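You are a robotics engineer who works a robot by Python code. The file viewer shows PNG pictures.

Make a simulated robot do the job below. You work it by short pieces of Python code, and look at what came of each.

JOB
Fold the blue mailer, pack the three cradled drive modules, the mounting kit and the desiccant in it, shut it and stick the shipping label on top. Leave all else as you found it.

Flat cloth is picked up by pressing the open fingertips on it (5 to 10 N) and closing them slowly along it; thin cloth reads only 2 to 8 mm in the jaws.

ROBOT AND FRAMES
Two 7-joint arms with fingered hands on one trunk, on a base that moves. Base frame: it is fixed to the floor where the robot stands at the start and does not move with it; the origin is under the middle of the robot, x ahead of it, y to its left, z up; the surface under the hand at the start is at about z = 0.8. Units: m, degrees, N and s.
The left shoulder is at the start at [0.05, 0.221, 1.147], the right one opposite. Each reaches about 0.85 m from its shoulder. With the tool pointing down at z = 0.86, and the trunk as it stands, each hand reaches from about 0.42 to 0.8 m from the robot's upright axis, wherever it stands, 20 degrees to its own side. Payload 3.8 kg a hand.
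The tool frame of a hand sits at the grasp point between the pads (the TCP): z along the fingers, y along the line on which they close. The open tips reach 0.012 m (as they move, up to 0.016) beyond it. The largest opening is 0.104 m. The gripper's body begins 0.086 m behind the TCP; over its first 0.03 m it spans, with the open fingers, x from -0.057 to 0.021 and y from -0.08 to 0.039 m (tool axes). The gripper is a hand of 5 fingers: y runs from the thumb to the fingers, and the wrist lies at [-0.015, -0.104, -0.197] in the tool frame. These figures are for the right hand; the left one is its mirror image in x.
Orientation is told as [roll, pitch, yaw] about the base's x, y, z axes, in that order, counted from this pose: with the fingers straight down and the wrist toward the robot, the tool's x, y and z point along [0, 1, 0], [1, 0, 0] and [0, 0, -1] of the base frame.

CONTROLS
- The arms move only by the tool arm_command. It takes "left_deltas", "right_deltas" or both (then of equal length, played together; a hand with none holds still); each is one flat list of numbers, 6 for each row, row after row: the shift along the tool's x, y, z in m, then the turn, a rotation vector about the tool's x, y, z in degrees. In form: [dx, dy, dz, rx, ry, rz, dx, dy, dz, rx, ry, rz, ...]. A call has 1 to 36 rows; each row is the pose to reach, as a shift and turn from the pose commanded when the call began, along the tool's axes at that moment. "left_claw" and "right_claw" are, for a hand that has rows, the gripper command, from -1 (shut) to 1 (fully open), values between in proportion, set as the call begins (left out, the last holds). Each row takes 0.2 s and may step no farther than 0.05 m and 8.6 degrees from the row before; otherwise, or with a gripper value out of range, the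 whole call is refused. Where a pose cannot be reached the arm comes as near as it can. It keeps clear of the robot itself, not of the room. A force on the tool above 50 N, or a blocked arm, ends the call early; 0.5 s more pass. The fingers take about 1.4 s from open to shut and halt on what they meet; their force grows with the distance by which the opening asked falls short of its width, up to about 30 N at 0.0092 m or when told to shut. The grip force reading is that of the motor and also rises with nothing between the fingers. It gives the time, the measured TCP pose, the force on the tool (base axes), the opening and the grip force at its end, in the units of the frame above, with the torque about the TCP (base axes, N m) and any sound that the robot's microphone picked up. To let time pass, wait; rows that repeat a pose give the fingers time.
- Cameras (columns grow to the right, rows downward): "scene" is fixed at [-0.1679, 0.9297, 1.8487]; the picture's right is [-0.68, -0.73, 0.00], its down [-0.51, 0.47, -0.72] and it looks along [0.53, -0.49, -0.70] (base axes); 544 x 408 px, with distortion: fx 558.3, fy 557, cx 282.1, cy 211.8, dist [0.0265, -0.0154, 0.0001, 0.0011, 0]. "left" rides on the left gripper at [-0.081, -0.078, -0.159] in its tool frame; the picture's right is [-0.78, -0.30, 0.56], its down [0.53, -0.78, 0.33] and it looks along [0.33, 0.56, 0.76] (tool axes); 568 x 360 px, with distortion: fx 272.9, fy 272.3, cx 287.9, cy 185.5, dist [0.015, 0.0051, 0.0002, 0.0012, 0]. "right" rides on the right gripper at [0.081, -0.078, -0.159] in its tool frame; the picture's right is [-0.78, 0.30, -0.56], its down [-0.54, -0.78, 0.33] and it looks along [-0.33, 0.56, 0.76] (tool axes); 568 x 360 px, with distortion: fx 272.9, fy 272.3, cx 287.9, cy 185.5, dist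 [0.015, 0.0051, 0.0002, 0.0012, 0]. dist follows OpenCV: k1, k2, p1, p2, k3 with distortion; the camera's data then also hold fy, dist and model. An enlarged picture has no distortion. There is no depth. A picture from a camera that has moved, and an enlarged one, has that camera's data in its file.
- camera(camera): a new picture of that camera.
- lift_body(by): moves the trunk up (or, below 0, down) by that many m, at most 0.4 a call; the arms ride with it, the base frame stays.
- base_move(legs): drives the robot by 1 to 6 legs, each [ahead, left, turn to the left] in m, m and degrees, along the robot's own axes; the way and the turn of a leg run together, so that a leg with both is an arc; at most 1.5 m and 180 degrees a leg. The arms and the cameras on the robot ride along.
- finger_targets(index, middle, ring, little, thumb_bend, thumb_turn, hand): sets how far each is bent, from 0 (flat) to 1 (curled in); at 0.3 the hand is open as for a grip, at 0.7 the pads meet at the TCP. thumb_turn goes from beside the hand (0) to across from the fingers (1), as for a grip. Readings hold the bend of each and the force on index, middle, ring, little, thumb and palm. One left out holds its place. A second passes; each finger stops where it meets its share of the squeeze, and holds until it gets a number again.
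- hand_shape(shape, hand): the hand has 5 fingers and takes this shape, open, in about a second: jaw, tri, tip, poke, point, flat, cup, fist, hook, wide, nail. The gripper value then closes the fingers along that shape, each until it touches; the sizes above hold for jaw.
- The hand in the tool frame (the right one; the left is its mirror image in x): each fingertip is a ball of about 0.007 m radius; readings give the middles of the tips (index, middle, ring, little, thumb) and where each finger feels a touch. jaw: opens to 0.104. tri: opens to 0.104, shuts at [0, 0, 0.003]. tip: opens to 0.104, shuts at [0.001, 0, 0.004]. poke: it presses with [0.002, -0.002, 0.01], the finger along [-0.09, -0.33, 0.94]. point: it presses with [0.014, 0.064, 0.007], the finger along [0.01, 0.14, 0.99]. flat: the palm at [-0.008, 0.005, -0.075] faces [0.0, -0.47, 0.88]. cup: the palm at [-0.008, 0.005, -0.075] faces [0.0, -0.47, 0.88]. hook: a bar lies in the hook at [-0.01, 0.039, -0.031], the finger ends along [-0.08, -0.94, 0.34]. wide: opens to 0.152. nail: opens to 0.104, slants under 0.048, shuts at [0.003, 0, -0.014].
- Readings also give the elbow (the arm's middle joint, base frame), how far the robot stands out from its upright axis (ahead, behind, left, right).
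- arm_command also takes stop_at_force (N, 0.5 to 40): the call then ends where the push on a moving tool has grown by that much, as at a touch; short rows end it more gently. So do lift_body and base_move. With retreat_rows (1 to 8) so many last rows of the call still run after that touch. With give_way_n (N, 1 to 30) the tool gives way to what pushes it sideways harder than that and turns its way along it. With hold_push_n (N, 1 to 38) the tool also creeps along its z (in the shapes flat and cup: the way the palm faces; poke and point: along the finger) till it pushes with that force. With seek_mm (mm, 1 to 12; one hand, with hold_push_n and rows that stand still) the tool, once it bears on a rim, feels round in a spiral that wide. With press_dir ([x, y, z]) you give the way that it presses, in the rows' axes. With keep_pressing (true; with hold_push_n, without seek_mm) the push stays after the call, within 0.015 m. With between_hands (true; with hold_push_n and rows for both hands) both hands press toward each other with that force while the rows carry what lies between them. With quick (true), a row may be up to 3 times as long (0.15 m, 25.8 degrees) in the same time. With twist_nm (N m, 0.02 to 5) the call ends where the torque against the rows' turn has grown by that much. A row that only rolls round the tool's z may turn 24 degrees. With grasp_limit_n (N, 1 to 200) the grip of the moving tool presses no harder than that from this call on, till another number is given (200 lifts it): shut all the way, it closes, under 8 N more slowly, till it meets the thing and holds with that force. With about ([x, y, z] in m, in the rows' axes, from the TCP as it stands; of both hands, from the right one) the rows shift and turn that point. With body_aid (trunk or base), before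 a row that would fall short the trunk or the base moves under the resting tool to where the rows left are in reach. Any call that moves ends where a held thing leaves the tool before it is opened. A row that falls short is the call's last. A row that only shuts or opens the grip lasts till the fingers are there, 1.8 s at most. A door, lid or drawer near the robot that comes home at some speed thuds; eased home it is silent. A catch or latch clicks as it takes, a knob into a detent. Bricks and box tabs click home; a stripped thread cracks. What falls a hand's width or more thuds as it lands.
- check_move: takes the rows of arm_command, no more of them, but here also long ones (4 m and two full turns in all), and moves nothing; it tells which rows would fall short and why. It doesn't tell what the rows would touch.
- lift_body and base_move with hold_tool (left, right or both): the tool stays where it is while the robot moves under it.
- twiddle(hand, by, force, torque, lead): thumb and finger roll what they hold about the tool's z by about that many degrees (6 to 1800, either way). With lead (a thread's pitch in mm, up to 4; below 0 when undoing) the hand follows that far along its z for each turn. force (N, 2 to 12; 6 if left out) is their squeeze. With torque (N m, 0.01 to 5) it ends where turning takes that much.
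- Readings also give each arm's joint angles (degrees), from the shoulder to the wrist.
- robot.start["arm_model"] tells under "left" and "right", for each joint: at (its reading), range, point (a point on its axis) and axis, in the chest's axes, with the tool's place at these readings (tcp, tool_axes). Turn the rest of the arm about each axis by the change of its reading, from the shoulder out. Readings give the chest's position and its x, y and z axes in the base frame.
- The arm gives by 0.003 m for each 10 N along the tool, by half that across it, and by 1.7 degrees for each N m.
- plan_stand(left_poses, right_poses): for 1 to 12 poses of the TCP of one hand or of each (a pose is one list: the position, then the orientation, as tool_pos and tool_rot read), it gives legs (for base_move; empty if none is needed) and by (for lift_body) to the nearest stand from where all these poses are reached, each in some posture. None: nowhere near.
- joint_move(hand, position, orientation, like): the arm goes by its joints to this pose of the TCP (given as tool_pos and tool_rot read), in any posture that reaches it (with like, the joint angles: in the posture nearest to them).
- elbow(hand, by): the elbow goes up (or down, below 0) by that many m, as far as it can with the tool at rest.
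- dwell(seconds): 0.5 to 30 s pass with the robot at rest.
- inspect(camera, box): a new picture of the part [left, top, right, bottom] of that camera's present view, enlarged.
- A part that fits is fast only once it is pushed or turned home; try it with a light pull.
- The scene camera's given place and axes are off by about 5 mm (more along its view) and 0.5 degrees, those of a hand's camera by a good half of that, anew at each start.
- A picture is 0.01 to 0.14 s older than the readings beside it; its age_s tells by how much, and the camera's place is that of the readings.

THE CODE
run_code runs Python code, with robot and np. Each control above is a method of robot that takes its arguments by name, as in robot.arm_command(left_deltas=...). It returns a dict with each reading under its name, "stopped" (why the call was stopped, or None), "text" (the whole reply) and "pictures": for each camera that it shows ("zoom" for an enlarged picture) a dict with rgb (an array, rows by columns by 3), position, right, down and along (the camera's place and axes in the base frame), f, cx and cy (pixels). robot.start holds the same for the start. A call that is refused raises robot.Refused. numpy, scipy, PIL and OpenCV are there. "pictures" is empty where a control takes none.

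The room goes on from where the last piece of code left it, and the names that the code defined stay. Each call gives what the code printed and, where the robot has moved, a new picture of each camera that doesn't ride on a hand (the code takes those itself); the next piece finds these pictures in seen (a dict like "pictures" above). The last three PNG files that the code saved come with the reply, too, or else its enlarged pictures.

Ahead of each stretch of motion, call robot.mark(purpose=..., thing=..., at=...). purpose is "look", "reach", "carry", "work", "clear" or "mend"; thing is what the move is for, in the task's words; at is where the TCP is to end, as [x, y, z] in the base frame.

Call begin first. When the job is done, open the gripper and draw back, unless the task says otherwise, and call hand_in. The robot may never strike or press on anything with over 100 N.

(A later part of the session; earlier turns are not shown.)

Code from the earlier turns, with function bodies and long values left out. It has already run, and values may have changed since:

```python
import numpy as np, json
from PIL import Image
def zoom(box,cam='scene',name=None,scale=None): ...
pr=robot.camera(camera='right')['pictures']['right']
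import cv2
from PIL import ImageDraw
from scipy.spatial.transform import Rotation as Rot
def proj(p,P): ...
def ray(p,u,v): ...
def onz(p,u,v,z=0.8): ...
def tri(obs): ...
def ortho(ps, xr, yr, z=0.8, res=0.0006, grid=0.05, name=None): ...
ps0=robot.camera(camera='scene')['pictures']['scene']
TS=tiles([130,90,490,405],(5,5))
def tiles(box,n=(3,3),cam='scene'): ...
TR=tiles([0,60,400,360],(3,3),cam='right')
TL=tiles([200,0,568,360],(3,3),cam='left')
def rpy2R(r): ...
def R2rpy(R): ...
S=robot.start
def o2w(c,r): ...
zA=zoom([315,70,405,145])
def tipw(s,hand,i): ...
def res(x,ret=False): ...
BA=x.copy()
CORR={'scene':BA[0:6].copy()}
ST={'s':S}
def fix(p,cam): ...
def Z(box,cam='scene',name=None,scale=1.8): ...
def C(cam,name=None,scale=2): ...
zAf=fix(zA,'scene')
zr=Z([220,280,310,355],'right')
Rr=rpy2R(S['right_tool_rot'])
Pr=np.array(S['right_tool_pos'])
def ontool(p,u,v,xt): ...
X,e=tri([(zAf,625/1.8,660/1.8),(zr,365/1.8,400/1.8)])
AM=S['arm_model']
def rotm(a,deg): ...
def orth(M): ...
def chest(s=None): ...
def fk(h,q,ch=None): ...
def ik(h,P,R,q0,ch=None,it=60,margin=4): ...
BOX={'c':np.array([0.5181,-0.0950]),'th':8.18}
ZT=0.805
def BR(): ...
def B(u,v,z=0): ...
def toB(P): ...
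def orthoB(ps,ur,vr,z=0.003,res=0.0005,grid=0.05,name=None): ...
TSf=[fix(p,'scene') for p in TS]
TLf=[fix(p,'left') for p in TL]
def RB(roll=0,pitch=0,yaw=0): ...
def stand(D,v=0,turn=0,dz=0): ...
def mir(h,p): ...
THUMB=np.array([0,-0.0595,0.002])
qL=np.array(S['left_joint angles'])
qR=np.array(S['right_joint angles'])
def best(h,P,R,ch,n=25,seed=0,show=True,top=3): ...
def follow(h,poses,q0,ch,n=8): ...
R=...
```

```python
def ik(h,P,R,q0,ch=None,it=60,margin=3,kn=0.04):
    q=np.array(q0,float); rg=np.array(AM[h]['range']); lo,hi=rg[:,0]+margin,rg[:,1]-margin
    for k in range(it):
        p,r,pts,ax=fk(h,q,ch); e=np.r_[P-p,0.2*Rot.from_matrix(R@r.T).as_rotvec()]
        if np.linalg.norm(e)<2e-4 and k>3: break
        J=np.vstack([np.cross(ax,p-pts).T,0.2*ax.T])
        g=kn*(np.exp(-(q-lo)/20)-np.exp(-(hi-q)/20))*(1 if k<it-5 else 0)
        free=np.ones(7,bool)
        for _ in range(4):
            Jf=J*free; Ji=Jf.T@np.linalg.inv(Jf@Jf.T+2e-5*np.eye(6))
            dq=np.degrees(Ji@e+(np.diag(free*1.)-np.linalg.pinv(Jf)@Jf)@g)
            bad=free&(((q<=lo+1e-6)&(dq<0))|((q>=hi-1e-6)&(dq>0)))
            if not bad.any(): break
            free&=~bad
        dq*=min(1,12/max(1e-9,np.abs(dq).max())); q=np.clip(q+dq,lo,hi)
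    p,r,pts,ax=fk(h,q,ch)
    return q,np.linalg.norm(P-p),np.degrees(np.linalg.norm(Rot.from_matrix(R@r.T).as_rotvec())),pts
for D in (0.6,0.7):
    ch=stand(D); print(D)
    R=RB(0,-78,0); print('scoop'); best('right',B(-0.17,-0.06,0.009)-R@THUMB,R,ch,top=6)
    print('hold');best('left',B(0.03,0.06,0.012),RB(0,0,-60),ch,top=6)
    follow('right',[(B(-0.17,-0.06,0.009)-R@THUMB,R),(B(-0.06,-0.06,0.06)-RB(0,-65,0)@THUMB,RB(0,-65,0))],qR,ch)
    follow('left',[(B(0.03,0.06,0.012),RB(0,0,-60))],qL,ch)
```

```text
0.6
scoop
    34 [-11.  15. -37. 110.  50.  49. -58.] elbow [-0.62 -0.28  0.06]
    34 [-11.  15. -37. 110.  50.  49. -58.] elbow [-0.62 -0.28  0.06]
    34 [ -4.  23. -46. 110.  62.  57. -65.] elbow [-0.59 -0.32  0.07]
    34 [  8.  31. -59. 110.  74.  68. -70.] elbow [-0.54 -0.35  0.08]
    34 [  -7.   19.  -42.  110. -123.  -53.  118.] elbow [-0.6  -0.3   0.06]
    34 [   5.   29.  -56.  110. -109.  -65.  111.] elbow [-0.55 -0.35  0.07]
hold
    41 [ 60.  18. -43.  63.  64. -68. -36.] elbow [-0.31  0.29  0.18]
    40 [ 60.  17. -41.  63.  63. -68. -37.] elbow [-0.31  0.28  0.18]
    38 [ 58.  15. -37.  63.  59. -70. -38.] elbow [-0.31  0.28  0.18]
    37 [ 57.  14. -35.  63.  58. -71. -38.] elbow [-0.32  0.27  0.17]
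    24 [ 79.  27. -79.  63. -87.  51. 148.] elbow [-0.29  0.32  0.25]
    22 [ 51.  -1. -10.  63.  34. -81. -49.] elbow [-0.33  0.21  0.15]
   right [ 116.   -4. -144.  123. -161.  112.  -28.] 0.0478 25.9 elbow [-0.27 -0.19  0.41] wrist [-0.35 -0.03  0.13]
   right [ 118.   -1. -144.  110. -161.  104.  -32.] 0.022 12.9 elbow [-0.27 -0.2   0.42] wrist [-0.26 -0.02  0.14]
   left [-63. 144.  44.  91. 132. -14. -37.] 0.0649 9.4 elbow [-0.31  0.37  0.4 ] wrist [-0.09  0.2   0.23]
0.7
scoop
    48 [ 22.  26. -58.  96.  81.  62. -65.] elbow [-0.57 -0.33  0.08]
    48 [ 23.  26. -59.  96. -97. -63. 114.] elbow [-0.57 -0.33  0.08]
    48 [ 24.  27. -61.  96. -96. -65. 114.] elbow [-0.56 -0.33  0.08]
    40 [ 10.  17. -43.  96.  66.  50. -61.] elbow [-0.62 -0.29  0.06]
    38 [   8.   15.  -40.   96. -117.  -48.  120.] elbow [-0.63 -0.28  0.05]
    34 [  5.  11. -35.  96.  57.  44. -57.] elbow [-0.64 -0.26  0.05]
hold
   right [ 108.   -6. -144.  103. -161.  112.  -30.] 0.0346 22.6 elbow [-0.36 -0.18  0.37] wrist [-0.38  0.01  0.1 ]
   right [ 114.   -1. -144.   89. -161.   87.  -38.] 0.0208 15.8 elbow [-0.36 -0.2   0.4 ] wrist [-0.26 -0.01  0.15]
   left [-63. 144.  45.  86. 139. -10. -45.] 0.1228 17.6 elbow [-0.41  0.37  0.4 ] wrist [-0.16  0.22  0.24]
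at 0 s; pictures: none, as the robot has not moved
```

```python
qn=np.array([55,25,-50,70,65,-65,-30.])
TH2=np.array([0,-0.033,0.004])
def solve(h,P,R,ch,q0=None):
    q,ep,er,pts=ik(h,P,R,qn if q0 is None else q0,ch,it=80)
    print('  ',h,np.round(q),round(ep,4),round(er,1),'elbow',np.round(toB(pts[3]),2),'wrist',np.round(toB(pts[5]),2)); return q
for D,dz in ((0.55,0),(0.5,0),(0.45,0),(0.5,-0.1)):
    ch=stand(D,dz=dz); print(D,dz)
    solve('left',B(0.07,0.075,0.012),RB(0,0,-80),ch)
    q=solve('left',B(0.0,0.05,0.012),RB(0,0,-80),ch)
    solve('left',B(0.0,0.05,0.012),BR()@rotm([0,1,0],-22)@rpy2R([0,0,-80]),ch,q)
    R=RB(0,-52,15); solve('right',B(-0.15,-0.07,-0.012)-R@TH2,R,ch,[20,26,-58,96,81,40,-65])
    for yaw in (35,55):
        R=RB(0,-50,yaw); q=solve('right',B(0.24,-0.178,-0.009)-R@TH2,R,ch,[50,26,-58,60,81,20,-65])
    R=RB(0,-60,70); solve('right',B(0.03,-0.13,0.17)-R@THUMB,R,ch,q)
```

```text
0.55 0
   left [ 67.  17. -47.  52.  79. -74. -62.] 0.0 0.0 elbow [-0.25  0.28  0.21] wrist [0.07 0.18 0.21]
   left [ 57.  26. -49.  79.  76. -73. -47.] 0.0 0.0 elbow [-0.28  0.33  0.18] wrist [-0.    0.16  0.21]
   left [ 47.  36. -49.  98.  62. -55. -45.] 0.0 0.0 elbow [-0.33  0.37  0.16] wrist [-0.08  0.16  0.19]
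   right [ -3.  42. -48. 125. 104.  43. -84.] 0.0 0.0 elbow [-0.52 -0.41  0.11] wrist [-0.34 -0.14  0.06]
   right [  76.    8. -117.    5.   52.   45.   56.] 0.0395 1.3 elbow [-0.23 -0.24  0.22] wrist [ 0.07 -0.29  0.09]
   right [  78.   11. -121.    5.   42.   63.   64.] 0.0858 1.4 elbow [-0.23 -0.26  0.22] wrist [ 0.07 -0.32  0.11]
   right [  87.   13. -122.    5.   43.   98.   77.] 0.0556 17.5 elbow [-0.22 -0.26  0.27] wrist [ 0.1  -0.34  0.2 ]
0.5 0
   left [ 59.  26. -48.  73.  79. -74. -52.] 0.0 0.0 elbow [-0.23  0.33  0.18] wrist [0.07 0.18 0.21]
   left [ 51.  33. -49.  93.  75. -72. -40.] 0.0 0.0 elbow [-0.26  0.36  0.17] wrist [-0.    0.16  0.21]
   left [ 42.  41. -49. 110.  57. -54. -38.] 0.0 0.0 elbow [-0.3   0.39  0.16] wrist [-0.08  0.16  0.19]
   right [ -9.  46. -52. 130.  96.  48. -81.] 0.0 0.0 elbow [-0.5  -0.42  0.13] wrist [-0.34 -0.14  0.06]
   right [  76.   27. -105.   37.   54.   36.   37.] 0.0 0.0 elbow [-0.2  -0.33  0.23] wrist [ 0.08 -0.3   0.07]
   right [  78.   18. -118.   17.   41.   61.   59.] 0.0395 0.5 elbow [-0.19 -0.29  0.23] wrist [ 0.11 -0.34  0.09]
   right [ 105.   62. -117.   98.   36.   44.   50.] 0.0 0.0 elbow [-0.29 -0.47  0.35] wrist [-0.02 -0.32  0.23]
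0.45 0
   left [ 52.  33. -47.  88.  78. -72. -45.] 0.0 0.0 elbow [-0.21  0.36  0.17] wrist [0.07 0.18 0.21]
   left [ 46.  39. -48. 106.  73. -70. -33.] 0.0 0.0 elbow [-0.24  0.38  0.16] wrist [-0.    0.16  0.21]
   left [ 37.  47. -49. 121.  52. -54. -32.] 0.0 0.0 elbow [-0.28  0.41  0.16] wrist [-0.08  0.16  0.19]
   right [-14.  49. -56. 133.  88.  53. -78.] 0.0 0.0 elbow [-0.46 -0.43  0.14] wrist [-0.34 -0.14  0.06]
   right [ 71.  41. -95.  62.  58.  28.  20.] 0.0001 0.0 elbow [-0.19 -0.39  0.23] wrist [ 0.08 -0.3   0.07]
   right [  77.   25. -116.   27.   42.   59.   54.] 0.0 0.0 elbow [-0.15 -0.32  0.23] wrist [ 0.14 -0.35  0.07]
   right [ 105.   71. -116.  110.   34.   40.   48.] 0.0 0.0 elbow [-0.28 -0.49  0.34] wrist [-0.02 -0.32  0.23]
0.5 -0.1
   left [ 66.  28. -45.  78.  81. -83. -44.] 0.0 0.0 elbow [-0.21  0.33  0.12] wrist [0.07 0.18 0.21]
   left [ 59.  33. -45.  98.  79. -81. -32.] 0.0 0.0 elbow [-0.24  0.36  0.1 ] wrist [-0.    0.16  0.21]
   left [ 51.  42. -45. 116.  63. -66. -32.] 0.0 0.0 elbow [-0.28  0.4   0.09] wrist [-0.08  0.16  0.19]
   right [ -40.    3.  -23.  141.   87.    3. -103.] 0.0184 4.7 elbow [-0.65 -0.23  0.03] wrist [-0.34 -0.13  0.02]
   right [  88.   39. -106.   59.   58.   24.   33.] 0.0001 0.0 elbow [-0.21 -0.39  0.19] wrist [ 0.08 -0.3   0.07]
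   right [  84.   19. -107.   16.   25.   60.   70.] 0.0031 0.1 elbow [-0.18 -0.3   0.16] wrist [ 0.13 -0.35  0.07]
   right [ 109.   66. -104.  102.   22.   37.   71.] 0.0 0.0 elbow [-0.31 -0.48  0.26] wrist [-0.02 -0.32  0.23]
at 0 s; pictures: none, as the robot has not moved
```

```python
def upd(r,quiet=False):
    if 'left_tool_pos' in r: ST['s']=r
    if not quiet:
        if r.get('stopped'): print('STOPPED:',r['stopped'])
        for l in r['text'].split('\n'):
            k=l.split(':')[0]
            if k in r and k not in ('text',) and (k.startswith('left_') or k.startswith('right_') or k in('clock','chest position','chest axes','stands out','trunk travel left (down, up)','robot x, y, heading')): continue
            if l.strip(): print('  |',l[:300])
    return r
def pose(h): s=ST['s']; return np.array(s[h+'_tool_pos']),rpy2R(s[h+'_tool_rot'])
def show(hs=('left','right')):
    s=ST['s']
    if isinstance(hs,str): hs=[hs]
    for h in hs:
        P,R=pose(h)
        print(h,'tcpB',toB(P),'rpyB',np.round(R2rpy(BR().T@R),1),'F',np.round(BR().T@np.array(s[h+'_contact_force']),1),'open',s[h+'_opening'],'ff',s[h+'_finger forces'],'q',np.round(s[h+'_joint angles']))
        print('    idx',toB(tipw(s,h,0)),'mid',toB(tipw(s,h,1)),'thumb',toB(tipw(s,h,4)))
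def drive_to(P,heading,**kw):
    x,y,hd=ST['s']['robot x, y, heading']; turn=heading-hd
    d=rotm([0,0,1],-(hd+turn/2))@np.array([P[0]-x,P[1]-y,0])
    r=upd(robot.base_move(legs=[[float(d[0]),float(d[1]),float(turn)]],**kw)); print(r['robot x, y, heading'],r['clock']); return r
robot.mark(purpose='reach',thing='blue mailer',at=[float(a) for a in B(0,0.05,0.01)])
r=drive_to(B(-0.585,-0.025),8.2)
print(r['text'])
```

```text
[-0.054, -0.2068, 8.3] 2.5
clock: 2.5
left_tool_pos: [0.2585, 0.253, 1.035]
left_tool_rot: [0.0, 0.1, 8.3]
left_contact_force: [-0.1, -0.1, 0.6]
left_ft_torque: [0.01, 0.0, 0.02]
left_opening: 0.1034
left_grip_force: 0.1
left_shape: jaw
left_bend: [0.3, 0.3, 0.3, 0.3, 0.3, 0.97]
left_finger forces: [0.0, 0.0, 0.0, 0.0, 0.0, 0.0]
left_fingertips: [[-0.0056, 0.0578, 0.0029], [0.0108, 0.0594, 0.0048], [0.0279, 0.0605, -0.0001], [0.0431, 0.0573, -0.0188], [0.0002, -0.0591, 0.0028]]
left_joint angles: [-18.2, 63.1, 57.0, 130.7, 75.4, -91.0, 17.0]
left_elbow: [-0.1128, 0.2818, 1.0435]
right_tool_pos: [0.412, -0.0549, 1.0939]
right_tool_rot: [-0.1, 0.1, 8.4]
right_contact_force: [-0.2, 0.8, 0.0]
right_ft_torque: [-0.03, 0.02, 0.0]
right_opening: 0.1037
right_grip_force: 0.0
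right_shape: jaw
right_bend: [0.3, 0.3, 0.3, 0.3, 0.3, 0.97]
right_finger forces: [0.1, 0.0, 0.0, 0.0, 0.0, 0.0]
right_fingertips: [[0.0055, 0.0582, 0.003], [-0.0112, 0.0592, 0.0043], [-0.0281, 0.0586, 0.0003], [-0.043, 0.0573, -0.0192], [-0.0002, -0.0593, 0.0021]]
right_joint angles: [115.8, 12.3, -83.7, 95.6, -108.6, 93.7, -98.4]
right_elbow: [0.3015, -0.4113, 1.2398]
trunk travel left (down, up): [-0.225, 0.231]
robot x, y, heading: [-0.054, -0.2068, 8.3]
stands out: [0.561, 0.379, 0.562, 0.33]
chest position: [-0.0452, -0.2059, 1.1527]
chest axes: [[0.9794, 0.1444, -0.1413], [-0.146, 0.9893, -0.0006], [0.1397, 0.0212, 0.99]]
at 2 s; pictures: scene
```

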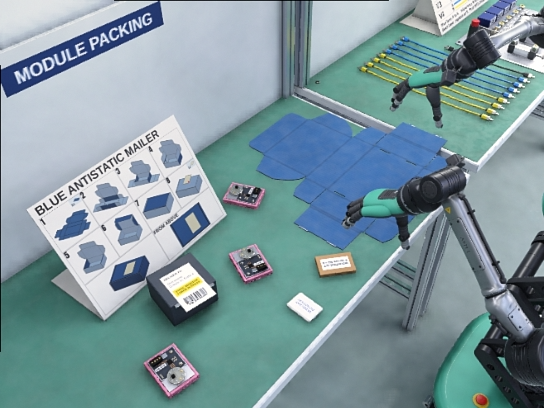

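```python
TK=0.003
def arcpts():
    return [(162.5,116),(162.5,122),(164,131),(172,146),(186,161),(205,173),(229.9,183.8)]
# name: parent, hinge point (u,v), outward dir (u,v), polygon mm
PAN={'base':(None,None,None,[(-83,-126.5),(83,-126.5),(83,126.5),(-83,126.5)]),
 'front':('base',(-83,0),(-1,0),[(-83,-124),(-159.6,-124),(-159.6,124),(-83,124)]),
 'rear':('base',(83,0),(1,0),[(83,-124),(159.3,-124),(159.3,124),(83,124)]),
 'lid':('rear',(159.3,0),(1,0),[(159.3,-116),(321.2,-116),(321.2,116),(159.3,116)]),
 'tuck':('lid',(321.2,0),(1,0),[(321.2,-112),(371,-112),(386,-106),(392,-91),(392,91),(386,106),(371,112),(321.2,112)])}
for sd,n in ((1,'L'),(-1,'R')):
    m=lambda L:[(a,sd*b) for a,b in L]
    PAN['ef'+n]=('front',(0,sd*123.5),(0,sd),m([(-85.5,123.5),(-85.5,199),(-88,202),(-142,202),(-153.5,178.5),(-157,123.5)]))
    PAN['er'+n]=('rear',(0,sd*123.5),(0,sd),m([(85.5,123.5),(85.5,199),(88,202),(142,202),(153.5,178.5),(157,123.5)]))
    PAN['side'+n]=('base',(0,sd*126.5),(0,sd),m([(-84,126.5),(-84,204),(84,204),(84,126.5)]))
    PAN['sp'+n]=('side'+n,(0,sd*204),(0,sd),m([(-80,204),(-80,211),(80,211),(80,204)]))
    PAN['in'+n]=('sp'+n,(0,sd*211),(0,sd),m([(-80,211),(-76.7,285),(-59,285),(-57,288),(-30,288),(-28,285),(28,285),(30,288),(57,288),(59,285),(76.7,285),(80,211)]))
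    PAN['dust'+n]=('lid',(0,sd*116),(0,sd),m(arcpts()+[(290.6,183.7),(315,116)]))
ANG={}
def pT(n,A):
    par,hp,od,_=PAN[n]
    if par is None: return np.eye(3),np.zeros(3)
    R,t=pT(par,A); hp=np.array([hp[0]/1000,hp[1]/1000,TK/2]); ax=np.cross([od[0],od[1],0],[0,0,1])
    Ri=rotm(ax,A.get(n,0)); return R@Ri,t+R@(hp-Ri@hp)
def pp(n,u,v,z=TK,A=None):
    R,t=pT(n,ANG if A is None else A); return B(*(R@np.array([u,v,z])+t))
def poly(n,A=None,z=TK): return np.array([pp(n,a/1000,b/1000,z,A) for a,b in PAN[n][3]])
def overlay(p,name,scale=1.8,A=None,names=None,pts=None,col=(255,255,0,170)):
    im=Image.fromarray(p['rgb']); im=im.resize((int(im.width*scale),int(im.height*scale)),Image.LANCZOS); d=ImageDraw.Draw(im,'RGBA')
    for n in (PAN if names is None else names):
        P=poly(n,A); P=np.vstack([P,P[:1]]); P=np.vstack([np.linspace(a,b,6) for a,b in zip(P[:-1],P[1:])])
        uv=(proj(p,P)+0.5)*scale
        if (uv[:,0]>-5000).all(): d.line([tuple(x) for x in uv],fill=col,width=1)
    for X in (pts or []):
        u,v=(proj(p,X)+0.5)*scale; d.ellipse([u-3,v-3,u+3,v+3],outline=(255,0,0,255))
    im.save(name); return im
ZT=0.8047
pr2=C('right'); pl2=C('left')
overlay(pr2,'a.png',2); overlay(pl2,'b.png',2); overlay(Z([240,90,480,270]),'c.png',2);
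```

```text
at 2 s; pictures: a.png, b.png, c.png
```

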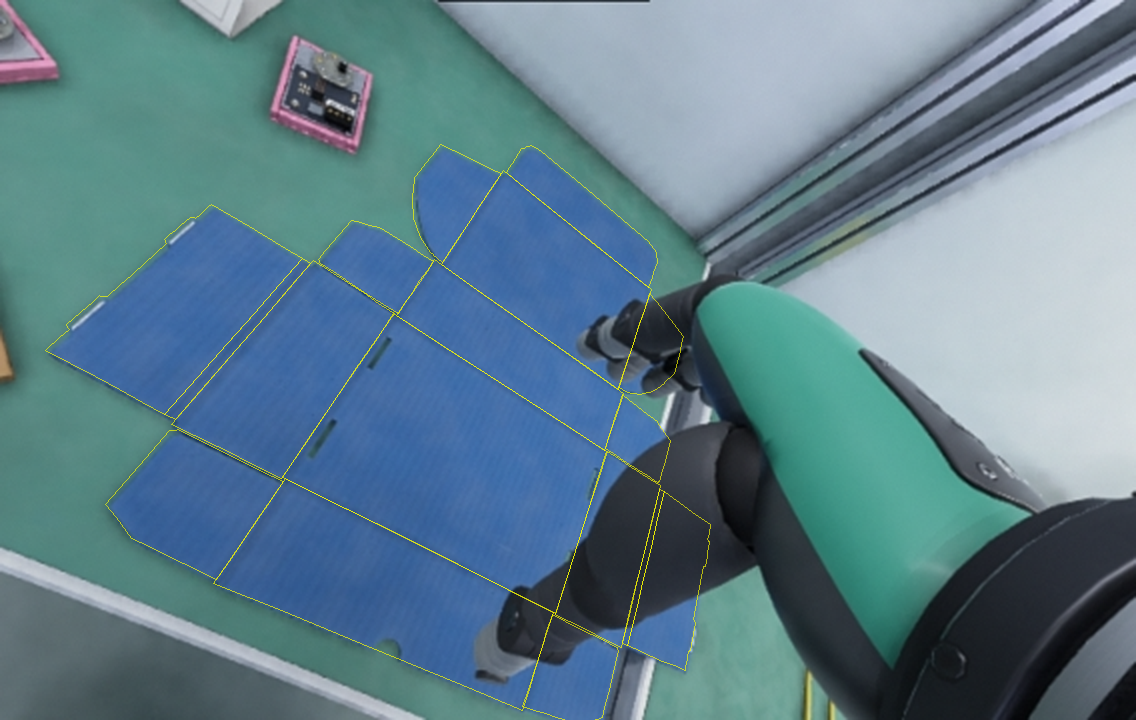

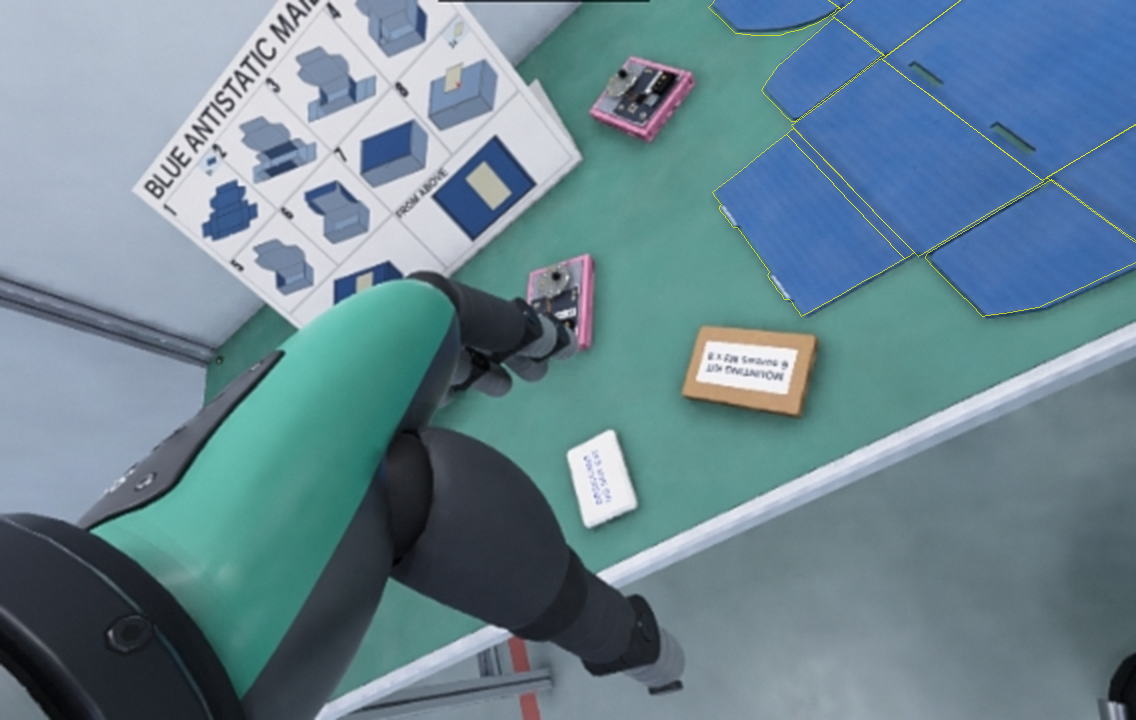

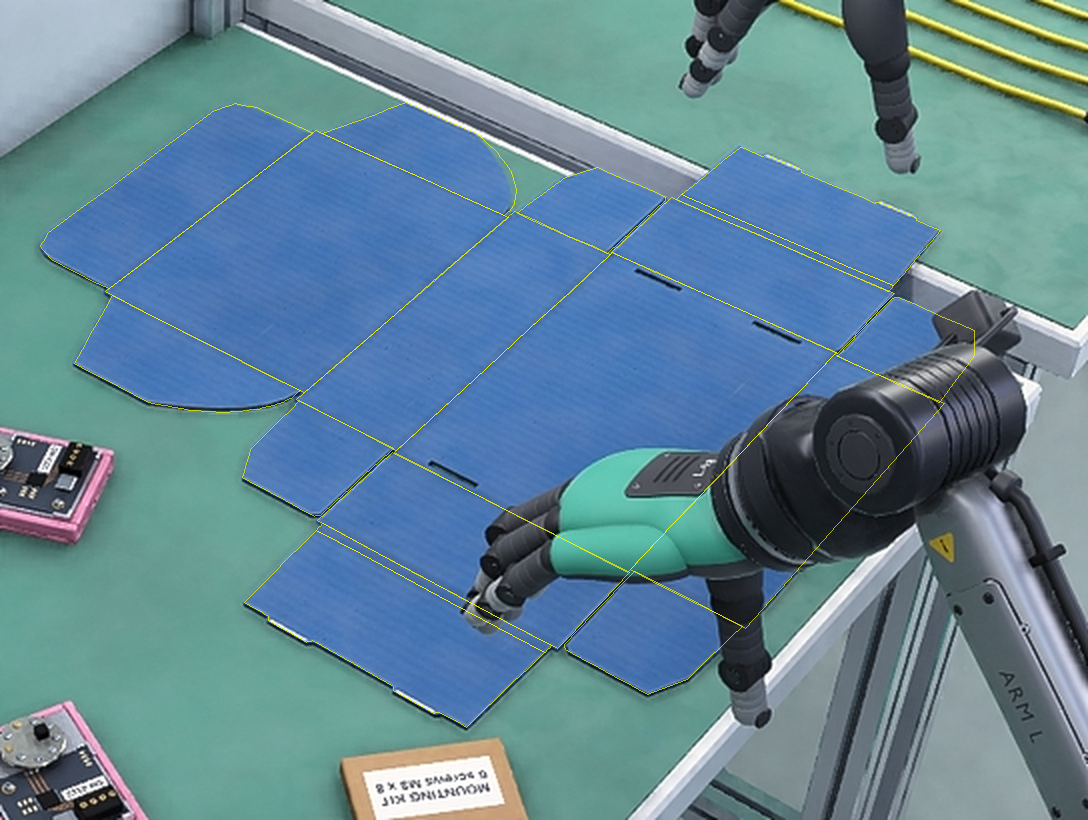

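```python
def jpath(h,q1,n=8):
    q0=np.array(ST['s'][h+'_joint angles'])
    for t in np.linspace(0,1,n+1):
        p,r,pts,ax=fk(h,q0+(q1-q0)*t); print('    ',np.round(toB(p),2),'z',np.round(BR().T@r[:,2],1),'wrist',np.round(toB(pts[5]),2),'elb',np.round(toB(pts[3]),2))
R=RB(0,-45,25); PR0=B(-0.26,-0.12,0.10)
q1=solve('right',PR0,R,None,[20,26,-58,96,81,40,-65]); jpath('right',q1)
q2=solve('right',B(-0.222,-0.095,-0.012)-RB(0,-52,25)@TH2,RB(0,-52,25),None,q1)
qL1=solve('left',B(0.05,0.075,0.07),RB(0,0,-80),None); jpath('left',qL1)
```

```text
right [-45.  25. -11. 141.   9.   8.  -3.] 0.0347 9.8 elbow [-0.73 -0.37  0.16] wrist [-0.44 -0.23  0.1 ]
     [-0.1   0.05  0.29] z [ 0. -0. -1.] wrist [-0.2   0.04  0.49] elb [-0.26 -0.28  0.43]
     [-0.21  0.12  0.22] z [-0.5  0.4 -0.8] wrist [-0.2   0.02  0.42] elb [-0.24 -0.29  0.34]
     [-0.3   0.16  0.24] z [-0.8  0.6 -0.2] wrist [-0.2  -0.    0.36] elb [-0.26 -0.3   0.24]
     [-0.33  0.15  0.3 ] z [-0.6  0.7  0.5] wrist [-0.21 -0.03  0.3 ] elb [-0.31 -0.31  0.16]
     [-0.29  0.12  0.34] z [-0.1  0.6  0.8] wrist [-0.23 -0.07  0.24] elb [-0.39 -0.32  0.1 ]
     [-0.23  0.06  0.32] z [0.5 0.5 0.7] wrist [-0.26 -0.11  0.18] elb [-0.48 -0.34  0.07]
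     [-0.19 -0.01  0.26] z [0.9 0.3 0.4] wrist [-0.31 -0.15  0.13] elb [-0.57 -0.35  0.07]
     [-0.2  -0.07  0.16] z [ 0.9  0.3 -0.2] wrist [-0.37 -0.19  0.1 ] elb [-0.66 -0.36  0.1 ]
     [-0.25 -0.12  0.07] z [ 0.7  0.4 -0.6] wrist [-0.44 -0.23  0.1 ] elb [-0.73 -0.37  0.16]
   right [-32.  18. -18. 129.   7.   3.  -5.] 0.0 0.0 elbow [-0.69 -0.33  0.11] wrist [-0.4  -0.19  0.06]
   left [ 72.  18. -46.  50.  81. -80. -62.] 0.0 0.0 elbow [-0.27  0.26  0.24] wrist [0.05 0.18 0.27]
     [-0.21  0.38  0.23] z [ 0.  0. -1.] wrist [-0.31  0.39  0.43] elb [-0.57  0.46  0.24]
     [-0.18  0.39  0.19] z [-0.  -0.1 -1. ] wrist [-0.28  0.44  0.39] elb [-0.55  0.45  0.2 ]
     [-0.15  0.38  0.15] z [-0.  -0.2 -1. ] wrist [-0.24  0.46  0.34] elb [-0.52  0.43  0.17]
     [-0.11  0.35  0.11] z [-0.1 -0.3 -0.9] wrist [-0.19  0.46  0.29] elb [-0.48  0.41  0.15]
     [-0.07  0.29  0.08] z [-0.1 -0.4 -0.9] wrist [-0.13  0.43  0.25] elb [-0.44  0.38  0.14]
     [-0.03  0.23  0.07] z [-0.1 -0.3 -0.9] wrist [-0.07  0.37  0.23] elb [-0.39  0.36  0.15]
     [-0.    0.16  0.06] z [-0.1 -0.3 -1. ] wrist [-0.02  0.31  0.23] elb [-0.34  0.33  0.17]
     [0.02 0.11 0.06] z [-0.1 -0.2 -1. ] wrist [0.02 0.24 0.24] elb [-0.3  0.3  0.2]
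     [0.05 0.08 0.07] z [ 0.  0. -1.] wrist [0.05 0.18 0.27] elb [-0.27  0.26  0.24]
at 2 s; pictures: none, as the robot has not moved
```

```python
def jmove(h,P,R,like=None):
    kw=dict(hand=h,position=[float(a) for a in P],orientation=[float(a) for a in R2rpy(R)])
    if like is not None: kw['like']=[float(a) for a in like]
    return upd(robot.joint_move(**kw))
def mark(purpose,thing,P): robot.mark(purpose=purpose,thing=thing,at=[round(float(a),4) for a in P])
R=RB(0,-55,28); PR0=B(-0.225,-0.10,0.06)
q1=solve('right',PR0,R,None,[0,55,-60,128,95,45,-80]); jpath('right',q1)
mark('reach','front wall of the blue mailer',PR0)
jmove('right',PR0,R,q1); show('right')
mark('reach','blue mailer',B(0.05,0.075,0.01))
jmove('left',B(0.05,0.075,0.07),RB(0,0,-80),qL1); show('left')
print(ST['s']['chest position'],ST['s']['clock'])
overlay(C('left'),'a.png',2); overlay(C('right'),'b.png',2);
```

```text
right [  1.  65. -56. 137.  95.  44. -67.] 0.0 0.0 elbow [-0.54 -0.5   0.19] wrist [-0.41 -0.22  0.09]
     [-0.1   0.05  0.29] z [ 0. -0. -1.] wrist [-0.2   0.04  0.49] elb [-0.26 -0.28  0.43]
     [-0.21  0.06  0.21] z [-0.6  0.2 -0.8] wrist [-0.18  0.    0.42] elb [-0.25 -0.32  0.36]
     [-0.32  0.07  0.22] z [-0.9  0.3 -0.2] wrist [-0.17 -0.04  0.35] elb [-0.26 -0.35  0.3 ]
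     [-0.36  0.05  0.28] z [-0.8  0.4  0.5] wrist [-0.18 -0.07  0.28] elb [-0.29 -0.38  0.24]
     [-0.34  0.03  0.34] z [-0.3  0.4  0.9] wrist [-0.21 -0.11  0.22] elb [-0.34 -0.41  0.19]
     [-0.27 -0.01  0.34] z [0.3 0.3 0.9] wrist [-0.25 -0.14  0.16] elb [-0.39 -0.44  0.17]
     [-0.2  -0.05  0.28] z [0.8 0.3 0.5] wrist [-0.3  -0.17  0.12] elb [-0.45 -0.46  0.16]
     [-0.18 -0.08  0.18] z [ 0.9  0.3 -0.1] wrist [-0.35 -0.2   0.1 ] elb [-0.5  -0.48  0.17]
     [-0.23 -0.1   0.06] z [ 0.7  0.4 -0.6] wrist [-0.41 -0.22  0.09] elb [-0.54 -0.5   0.19]
right tcpB [-0.2253 -0.0996  0.0609] rpyB [ -0.  -55.1  28. ] F [-0.1  0.1 -0.4] open 0.1037 ff [0.0, 0.1, 0.0, 0.1, 0.1, 0.0] q [ -1.  64. -55. 137.  95.  43. -67.]
    idx [-0.1963 -0.0779  0.1069] mid [-0.187  -0.0919  0.107 ] thumb [-0.2536 -0.1149  0.0111]
left tcpB [0.0513 0.075  0.0699] rpyB [ -0.1   0.  -80.1] F [-0.5  0.4 -0.2] open 0.1037 ff [0.1, 0.0, 0.0, 0.1, 0.1, 0.0] q [ 72.  18. -45.  50.  80. -81. -62.]
    idx [0.0557 0.0171 0.067 ] mid [0.0722 0.0183 0.0651] thumb [0.0413 0.1332 0.0671]
[-0.0465, -0.2055, 1.1544] 10.4
at 10 s; pictures: scene, a.png, b.png
```

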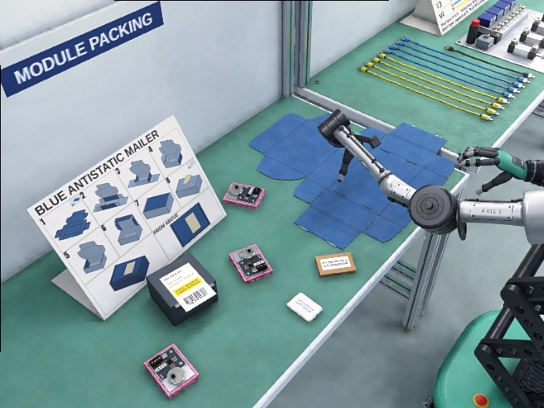

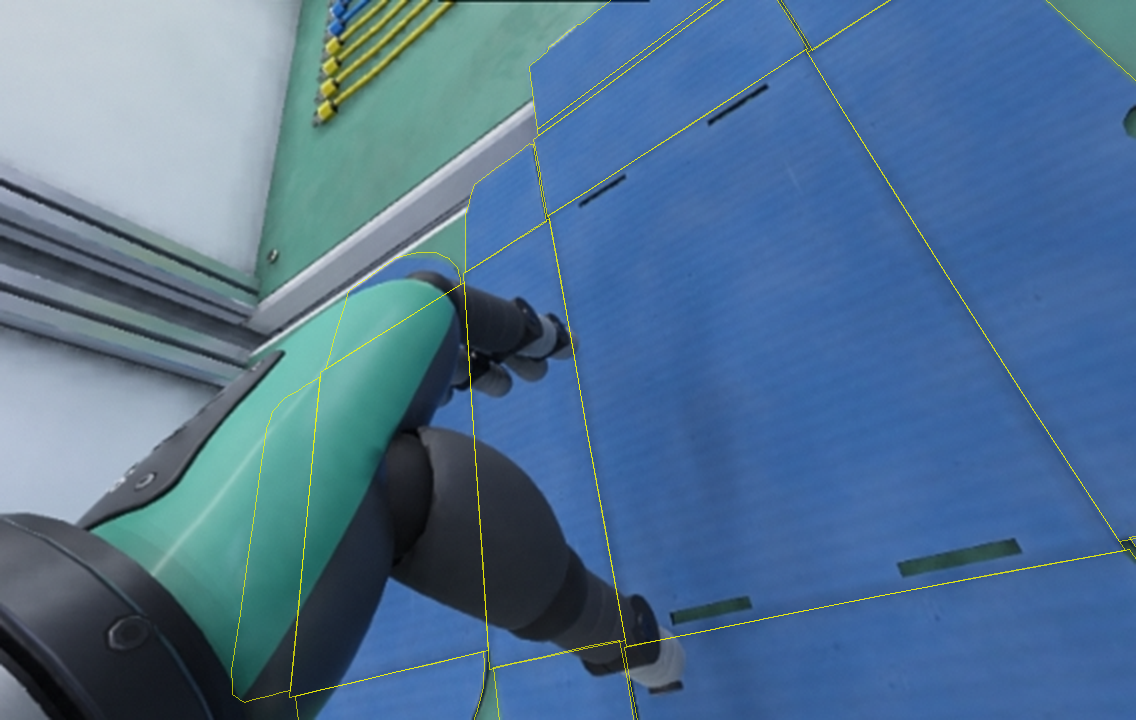

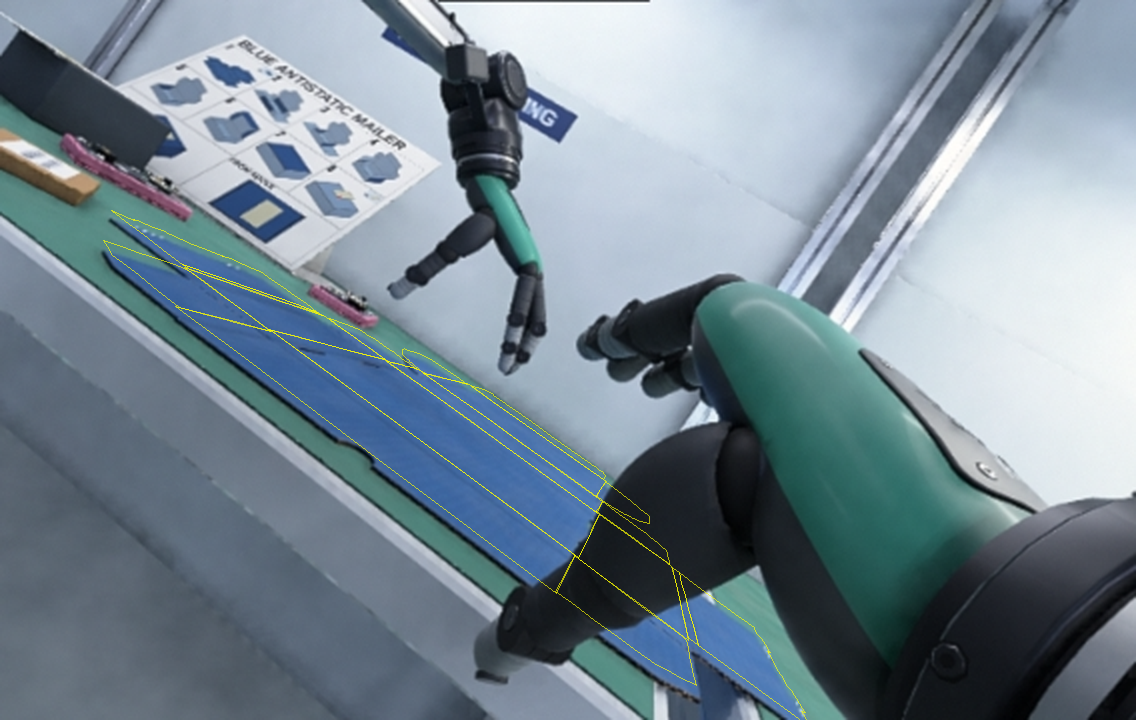

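```python
from scipy.spatial.transform import Slerp
CMD={}
def cur(h): return CMD.get(h) or pose(h)
def dens(start,wps,about=None,n=30):
    P0,R0_=start; out=[start]; a=np.zeros(3) if about is None else np.asarray(about)
    for P,R in wps:
        rv=Rot.from_matrix(R@R0_.T).as_rotvec(); A0=P0+R0_@a; A1=P+R@a
        for t in np.linspace(0,1,n+1)[1:]:
            Rt=Rot.from_rotvec(rv*t).as_matrix()@R0_; out.append((A0+(A1-A0)*t-Rt@a,Rt))
        P0,R0_=P,R
    return out
def plan(paths,step=0.035,rstep=7,about=None,ease=True,nrows=None):
    # paths: {hand:[(P,R),...]}; every hand runs its whole path in the same rows
    D={h:dens(cur(h),w,(about or {}).get(h)) for h,w in paths.items()}; L={}
    for h,d in D.items():
        L[h]=np.r_[0,np.cumsum([max(np.linalg.norm(b[0]-a[0])/step,np.degrees(Rot.from_matrix(b[1]@a[1].T).magnitude())/rstep,1e-9) for a,b in zip(d[:-1],d[1:])])]
    tot=max(l[-1] for l in L.values()); n=int(np.ceil(tot))
    w=np.ones(max(n,1))
    if ease and n>=3: w=np.r_[0.5,np.ones(n-1),0.5]
    if nrows: w=np.ones(nrows)
    ts=np.cumsum(w)/w.sum(); out={}
    for h,d in D.items():
        o=[]
        for t in ts:
            x=np.interp(t*L[h][-1],L[h],np.arange(len(d))); i=min(int(x),len(d)-2); f=x-i
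            rv=Rot.from_matrix(d[i+1][1]@d[i][1].T).as_rotvec()
            o.append((d[i][0]+(d[i+1][0]-d[i][0])*f,Rot.from_rotvec(rv*f).as_matrix()@d[i][1]))
        out[h]=o
    return out
def rows(h,ps):
    P0,R0_=cur(h); o=[]
    for P,R in ps: o+=list(R0_.T@(P-P0))+list(np.degrees(Rot.from_matrix(R0_.T@R).as_rotvec()))
    return [round(float(a),5) for a in o]
def chk(paths,**kw):
    pl_=plan(paths,**kw); r=robot.check_move(**{h+'_deltas':rows(h,p[::max(1,int(np.ceil(len(p)/36)))]) for h,p in pl_.items()}); print('CHECK',len(list(pl_.values())[0]),r['text'][:600]); return r
def run(pl_,quiet=False,**kw):
    n=len(list(pl_.values())[0]); nch=int(np.ceil(n/36)); sz=int(np.ceil(n/nch))
    for i in range(0,n,sz):
        r=upd(robot.arm_command(**{h+'_deltas':rows(h,p[i:i+sz]) for h,p in pl_.items()},**kw),quiet)
        for h,p in pl_.items():
            tgt=p[min(i+sz,n)-1]; P,R=pose(h)
            ok=(not r.get('stopped')) and 'hold_push_n' not in kw and 'give_way_n' not in kw and np.linalg.norm(P-tgt[0])<0.008
            if ok and np.linalg.norm(r[h+'_contact_force'])>2: CMD[h]=tgt
            else: CMD.pop(h,None)
            if np.linalg.norm(P-tgt[0])>0.004 and not r.get('stopped') and 'hold_push_n' not in kw: print('  off target',h,np.round(toB(P)-toB(tgt[0]),4))
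        if r.get('stopped'): break
        kw={k:v for k,v in kw.items() if not k.endswith('claw')}
    return r
def go(left=None,right=None,step=0.035,rstep=7,about=None,ease=True,nrows=None,hold=0,**kw):
    paths={h:w for h,w in (('left',left),('right',right)) if w is not None}
    pl_=plan(paths,step,rstep,about,ease,nrows)
    for h in pl_: pl_[h]+= [pl_[h][-1]]*hold
    return run(pl_,**kw)
RL=RB(0,0,-80)
mark('reach','floor panel of the blue mailer',B(-0.003,0.052,0.008))
go(left=[(B(-0.003,0.052,0.02),RL)],step=0.03)
r=go(left=[(B(-0.003,0.052,0.0),RL)],step=0.003,ease=False,stop_at_force=3); show('left'); print(r['text'][:1500])
```

```text
| left joints allow a turn about the tool's z of: [40.0, -150.0]
STOPPED: stopped in row 6 (left hand): the force on the tool changed by as much as was asked; the commanded pose now lies on the row's line, as far along as the tool got
  | left joints allow a turn about the tool's z of: [40.0, -190.0]
  | stopped in row 6 (left hand): the force on the tool changed by as much as was asked; the commanded pose now lies on the row's line, as far along as the tool got
left tcpB [-0.0027  0.0536  0.0105] rpyB [  0.2  -0.1 -80. ] F [-0.  -0.2  0.3] open 0.1037 ff [0.0, 1.2, 0.1, 0.0, 0.1, 0.0] q [ 60.  24. -48.  68.  79. -74. -55.]
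    idx [ 0.0019 -0.0043  0.0077] mid [ 0.0183 -0.003   0.0058] thumb [-0.0128  0.1119  0.0076]
clock: 13.4
left_tool_pos: [0.5078, -0.0423, 0.8152]
left_tool_rot: [0.2, -0.1, -71.8]
left_contact_force: [0.0, -0.2, 0.3]
left_ft_torque: [-0.05, -0.07, -0.01]
left_opening: 0.1037
left_grip_force: 0.1
left_shape: jaw
left_bend: [0.3, 0.3, 0.3, 0.3, 0.3, 0.97]
left_finger forces: [0.0, 1.2, 0.1, 0.0, 0.1, 0.0]
left_fingertips: [[-0.0056, 0.0578, 0.0029], [0.0108, 0.0594, 0.0048], [0.0279, 0.0605, -0.0001], [0.0431, 0.0573, -0.0188], [0.0002, -0.0591, 0.0028]]
left_touch: [-, [0.0071, 0.0619, 0.0112], -, -, -]
left_joint angles: [60.2, 24.3, -47.5, 68.1, 78.9, -73.7, -54.6]
left_elbow: [0.1705, 0.1508, 0.9914]
right_tool_pos: [0.3095, -0.2258, 0.8657]
right_tool_rot: [-0.1, -55.1, 36.3]
right_contact_force: [-0.5, -0.1, -0.4]
right_ft_torque: [-0.01, -0.03, 0.0]
right_opening: 0.1037
right_grip_force: 0.1
right_shape: jaw
right_bend: [0.3, 0.3, 0.3, 0.3, 0.3, 0.97]
right_finger forces: [0.0, 0.0, 0.0, 0.0, 0.0, 0.0]
right_fingertips: [[0.0055, 0.0582, 0.003], [-0.0112, 0.0592, 0.0043], [-0.0276, 0.06, -0.0004], [-0.043, 0.0573, -0.0192], [-0.0002, -0.0593, 0.0021]]
right_joint angles: [-0.7, 64.3, -54.9, 137.1, 94.8, 43.3, -66.9]
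right_elbow: [0.0542, -0.6681, 0.9984]
left joints allow a turn about the tool's z of: [40.0, -190.0]
trunk travel left (down, up): [-0.225, 0.231]
robot x, y, heading: [-0.054, -0.2067, 8.3]
stands out: [0.648, 0.379, 0.401, 0.544]
chest position: [-0.0466, -0.2055, 1.1539]
chest axes: [[0.9795, 0.1445, -0.1407], [-0.1459, 0.9893, 0.0], [0.1392, 0.
at 13 s; pictures: scene
```

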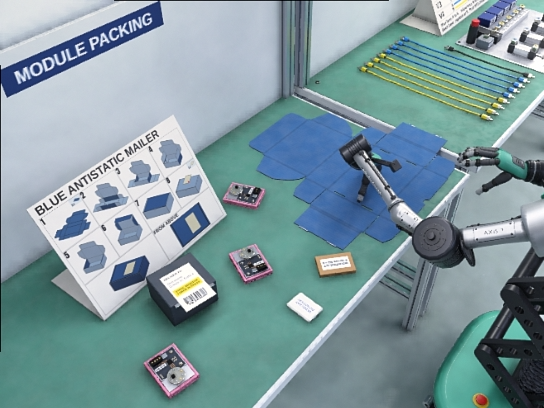

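```python
ZT=0.8008
B0=dict(BOX)
P,R=pose('left'); R1=R@rotm([1,0,0],-0.9)
d=BR()@np.array([-0.07,-0.025,0])
pl_={'left':[(P,R1)]*3+[(P+d*t,R1) for t in (0.05,0.14,0.26,0.4,0.54,0.68,0.8,0.9,0.97,1,1)]}
mark('work','slide the blue mailer to the bench edge',P+d)
r=run(pl_,hold_push_n=5); show('left')
overlay(C('left'),'a.png',2); overlay(C('right'),'b.png',2); overlay(Z([240,90,480,270]),'c.png',2);
```

```text
| left joints allow a turn about the tool's z of: [130.0, -130.0]
left tcpB [-0.0724  0.0277  0.0109] rpyB [  0.2  -1.4 -79.8] F [1.5 1.  4.8] open 0.0948 ff [0.0, 3.9, 0.1, 0.0, 0.8, 0.1] q [ 51.  31. -47.  90.  76. -71. -43.]
    idx [-0.0676 -0.0302  0.0094] mid [-0.0512 -0.029   0.0076] thumb [-0.0844  0.0838  0.0081]
at 18 s; pictures: scene, a.png, b.png, c.png
```

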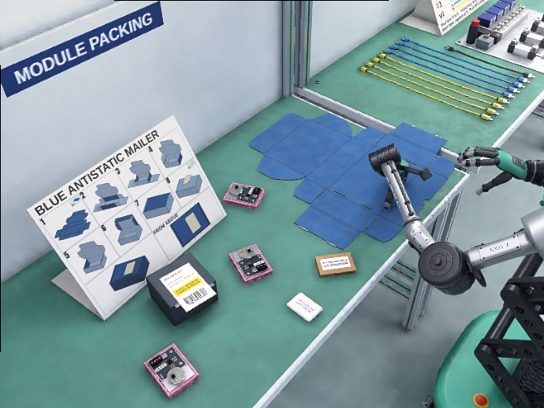

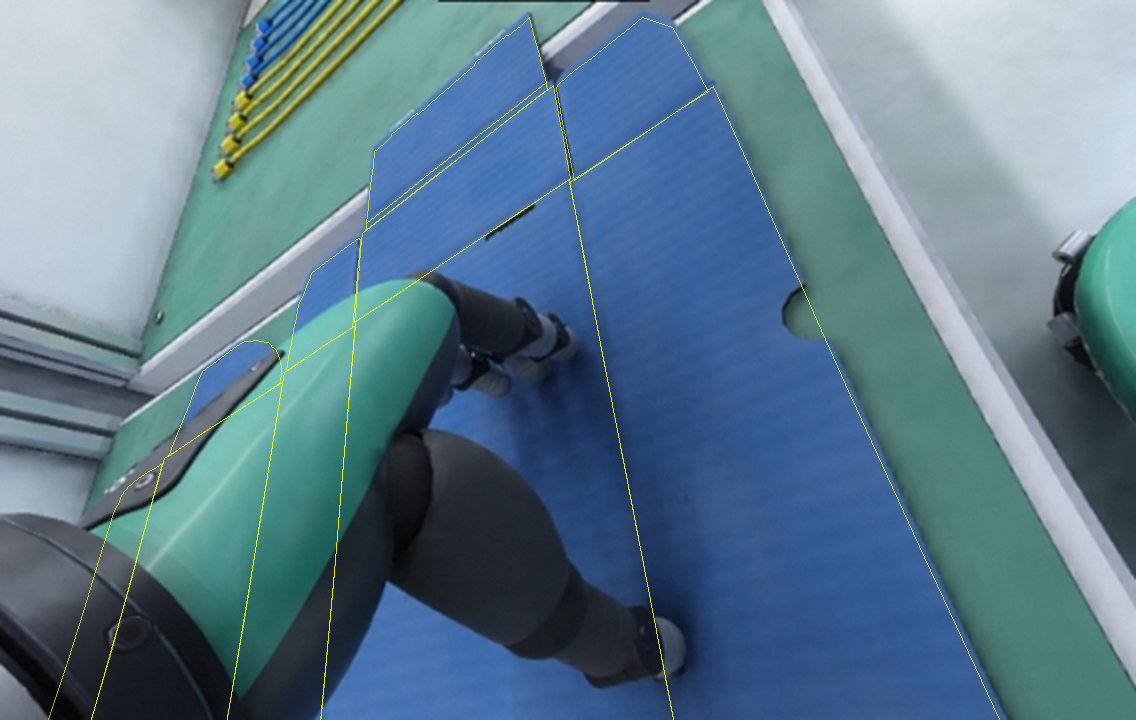

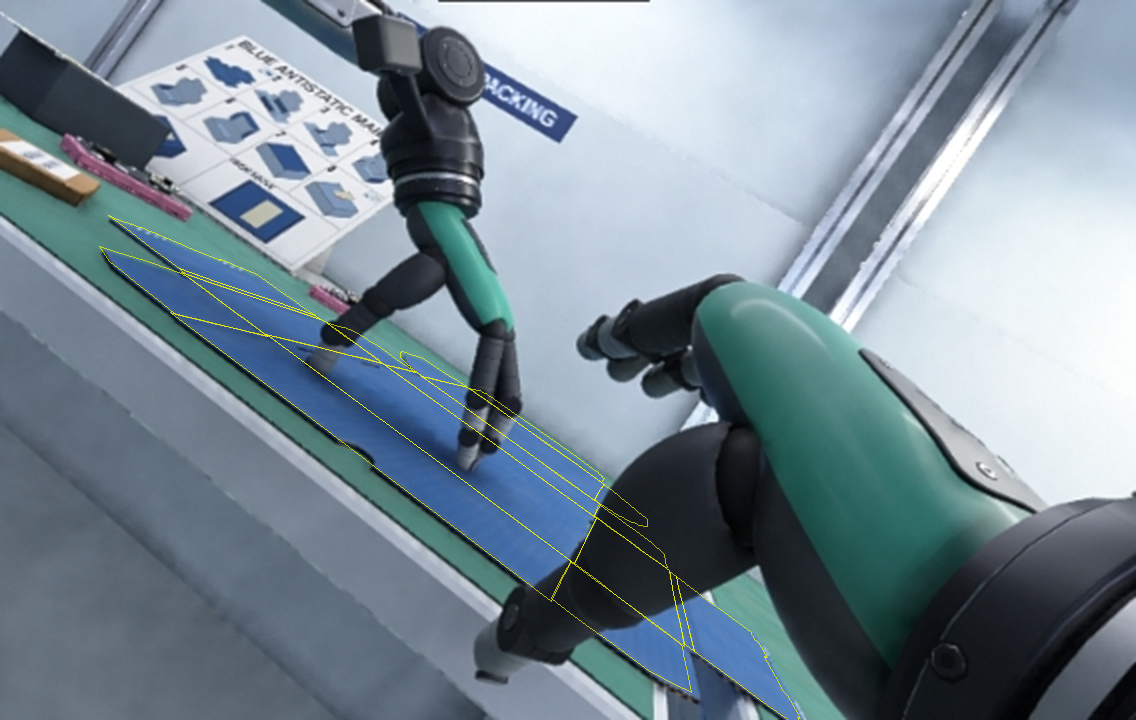

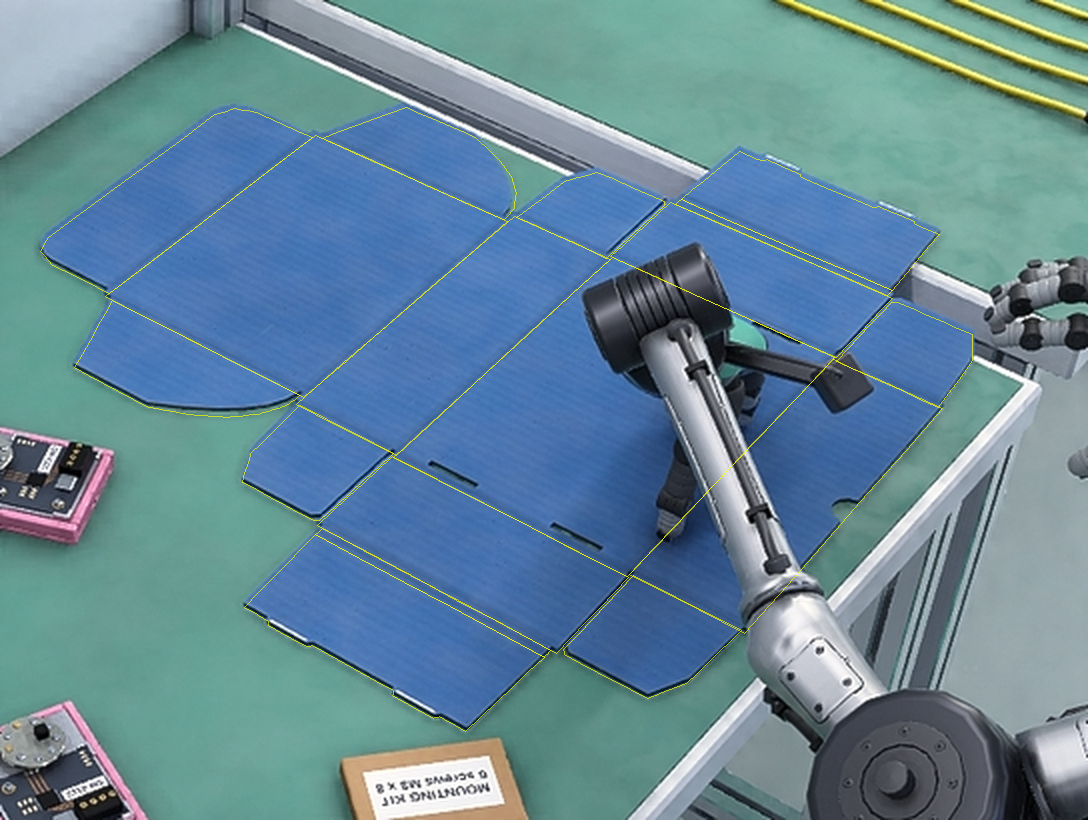

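```python
mark('reach','front wall of the blue mailer',B(-0.17,-0.06,0.03))
upd(robot.hand_shape(shape='nail',hand='right'))
P,R=pose('left')
Rs=RB(0,-28,8); TN=np.array([0,-0.026,-0.002])
paths=dict(left=[(P+[0,0,0.008],R),(B(-0.004,0.045,0.022),R),(B(-0.003,0.045,0.016),R)],right=[(B(-0.178,-0.06,0.028)-Rs@TN,Rs)])
chk(paths)
r=go(**paths,right_claw=-0.3,step=0.02); show(); print(r['right_fingertips'],r['right_bend'])
zl=C('left','a.png'); zr=C('right','b.png'); zs=Z([420,150,500,215],name='c.png')
```

```text
CHECK 6 every row is in reach
left fingertips at the last pose, as now bent (base frame): [[0.521, -0.108, 0.813], [0.537, -0.104, 0.812], [0.554, -0.099, 0.816], [0.567, -0.091, 0.835], [0.49, 0.004, 0.812]]
right fingertips at the last pose, as now bent (base frame): [[0.424, -0.159, 0.864], [0.352, -0.189, 0.877], [0.35, -0.206, 0.883], [0.35, -0.219, 0.886], [0.324, -0.187, 0.809]]
  | left joints allow a turn about the tool's z of: [40.0, -190.0]
  | right joints allow a turn about the tool's z of: [80.0, -10.0]
left tcpB [-0.0031  0.0449  0.0152] rpyB [ -0.1  -0.8 -79.9] F [0.8 0.1 0.1] open 0.0981 ff [0.1, 0.0, 0.0, 0.0, 0.1, 0.0] q [ 60.  23. -47.  68.  78. -74. -54.]
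    idx [ 0.0015 -0.013   0.0131] mid [ 0.0179 -0.0117  0.0112] thumb [-0.0145  0.1032  0.014 ]
right tcpB [-0.1541 -0.0563  0.0378] rpyB [  0.1 -28.    8.1] F [-0.2 -0.5  0.2] open 0.0345 ff [0.0, 0.0, 0.0, 0.0, 0.0, 0.0] q [  17.   33.  -56.  131.  152.   70. -120.]
    idx [-0.1404 -0.0528  0.0607] mid [-0.1781 -0.0685  0.0783] thumb [-0.1843 -0.0591  0.038 ]
[[0.0016, 0.0232, -0.0136], [-0.0086, -0.0035, -0.0477], [-0.0252, -0.008, -0.0561], [-0.0359, -0.0086, -0.0623], [0.0016, -0.0266, -0.0144]] [0.7, 0.93, 0.95, 0.96, 0.46, 1.0]
at 20 s; pictures: scene, a.png, b.png, c.png
```

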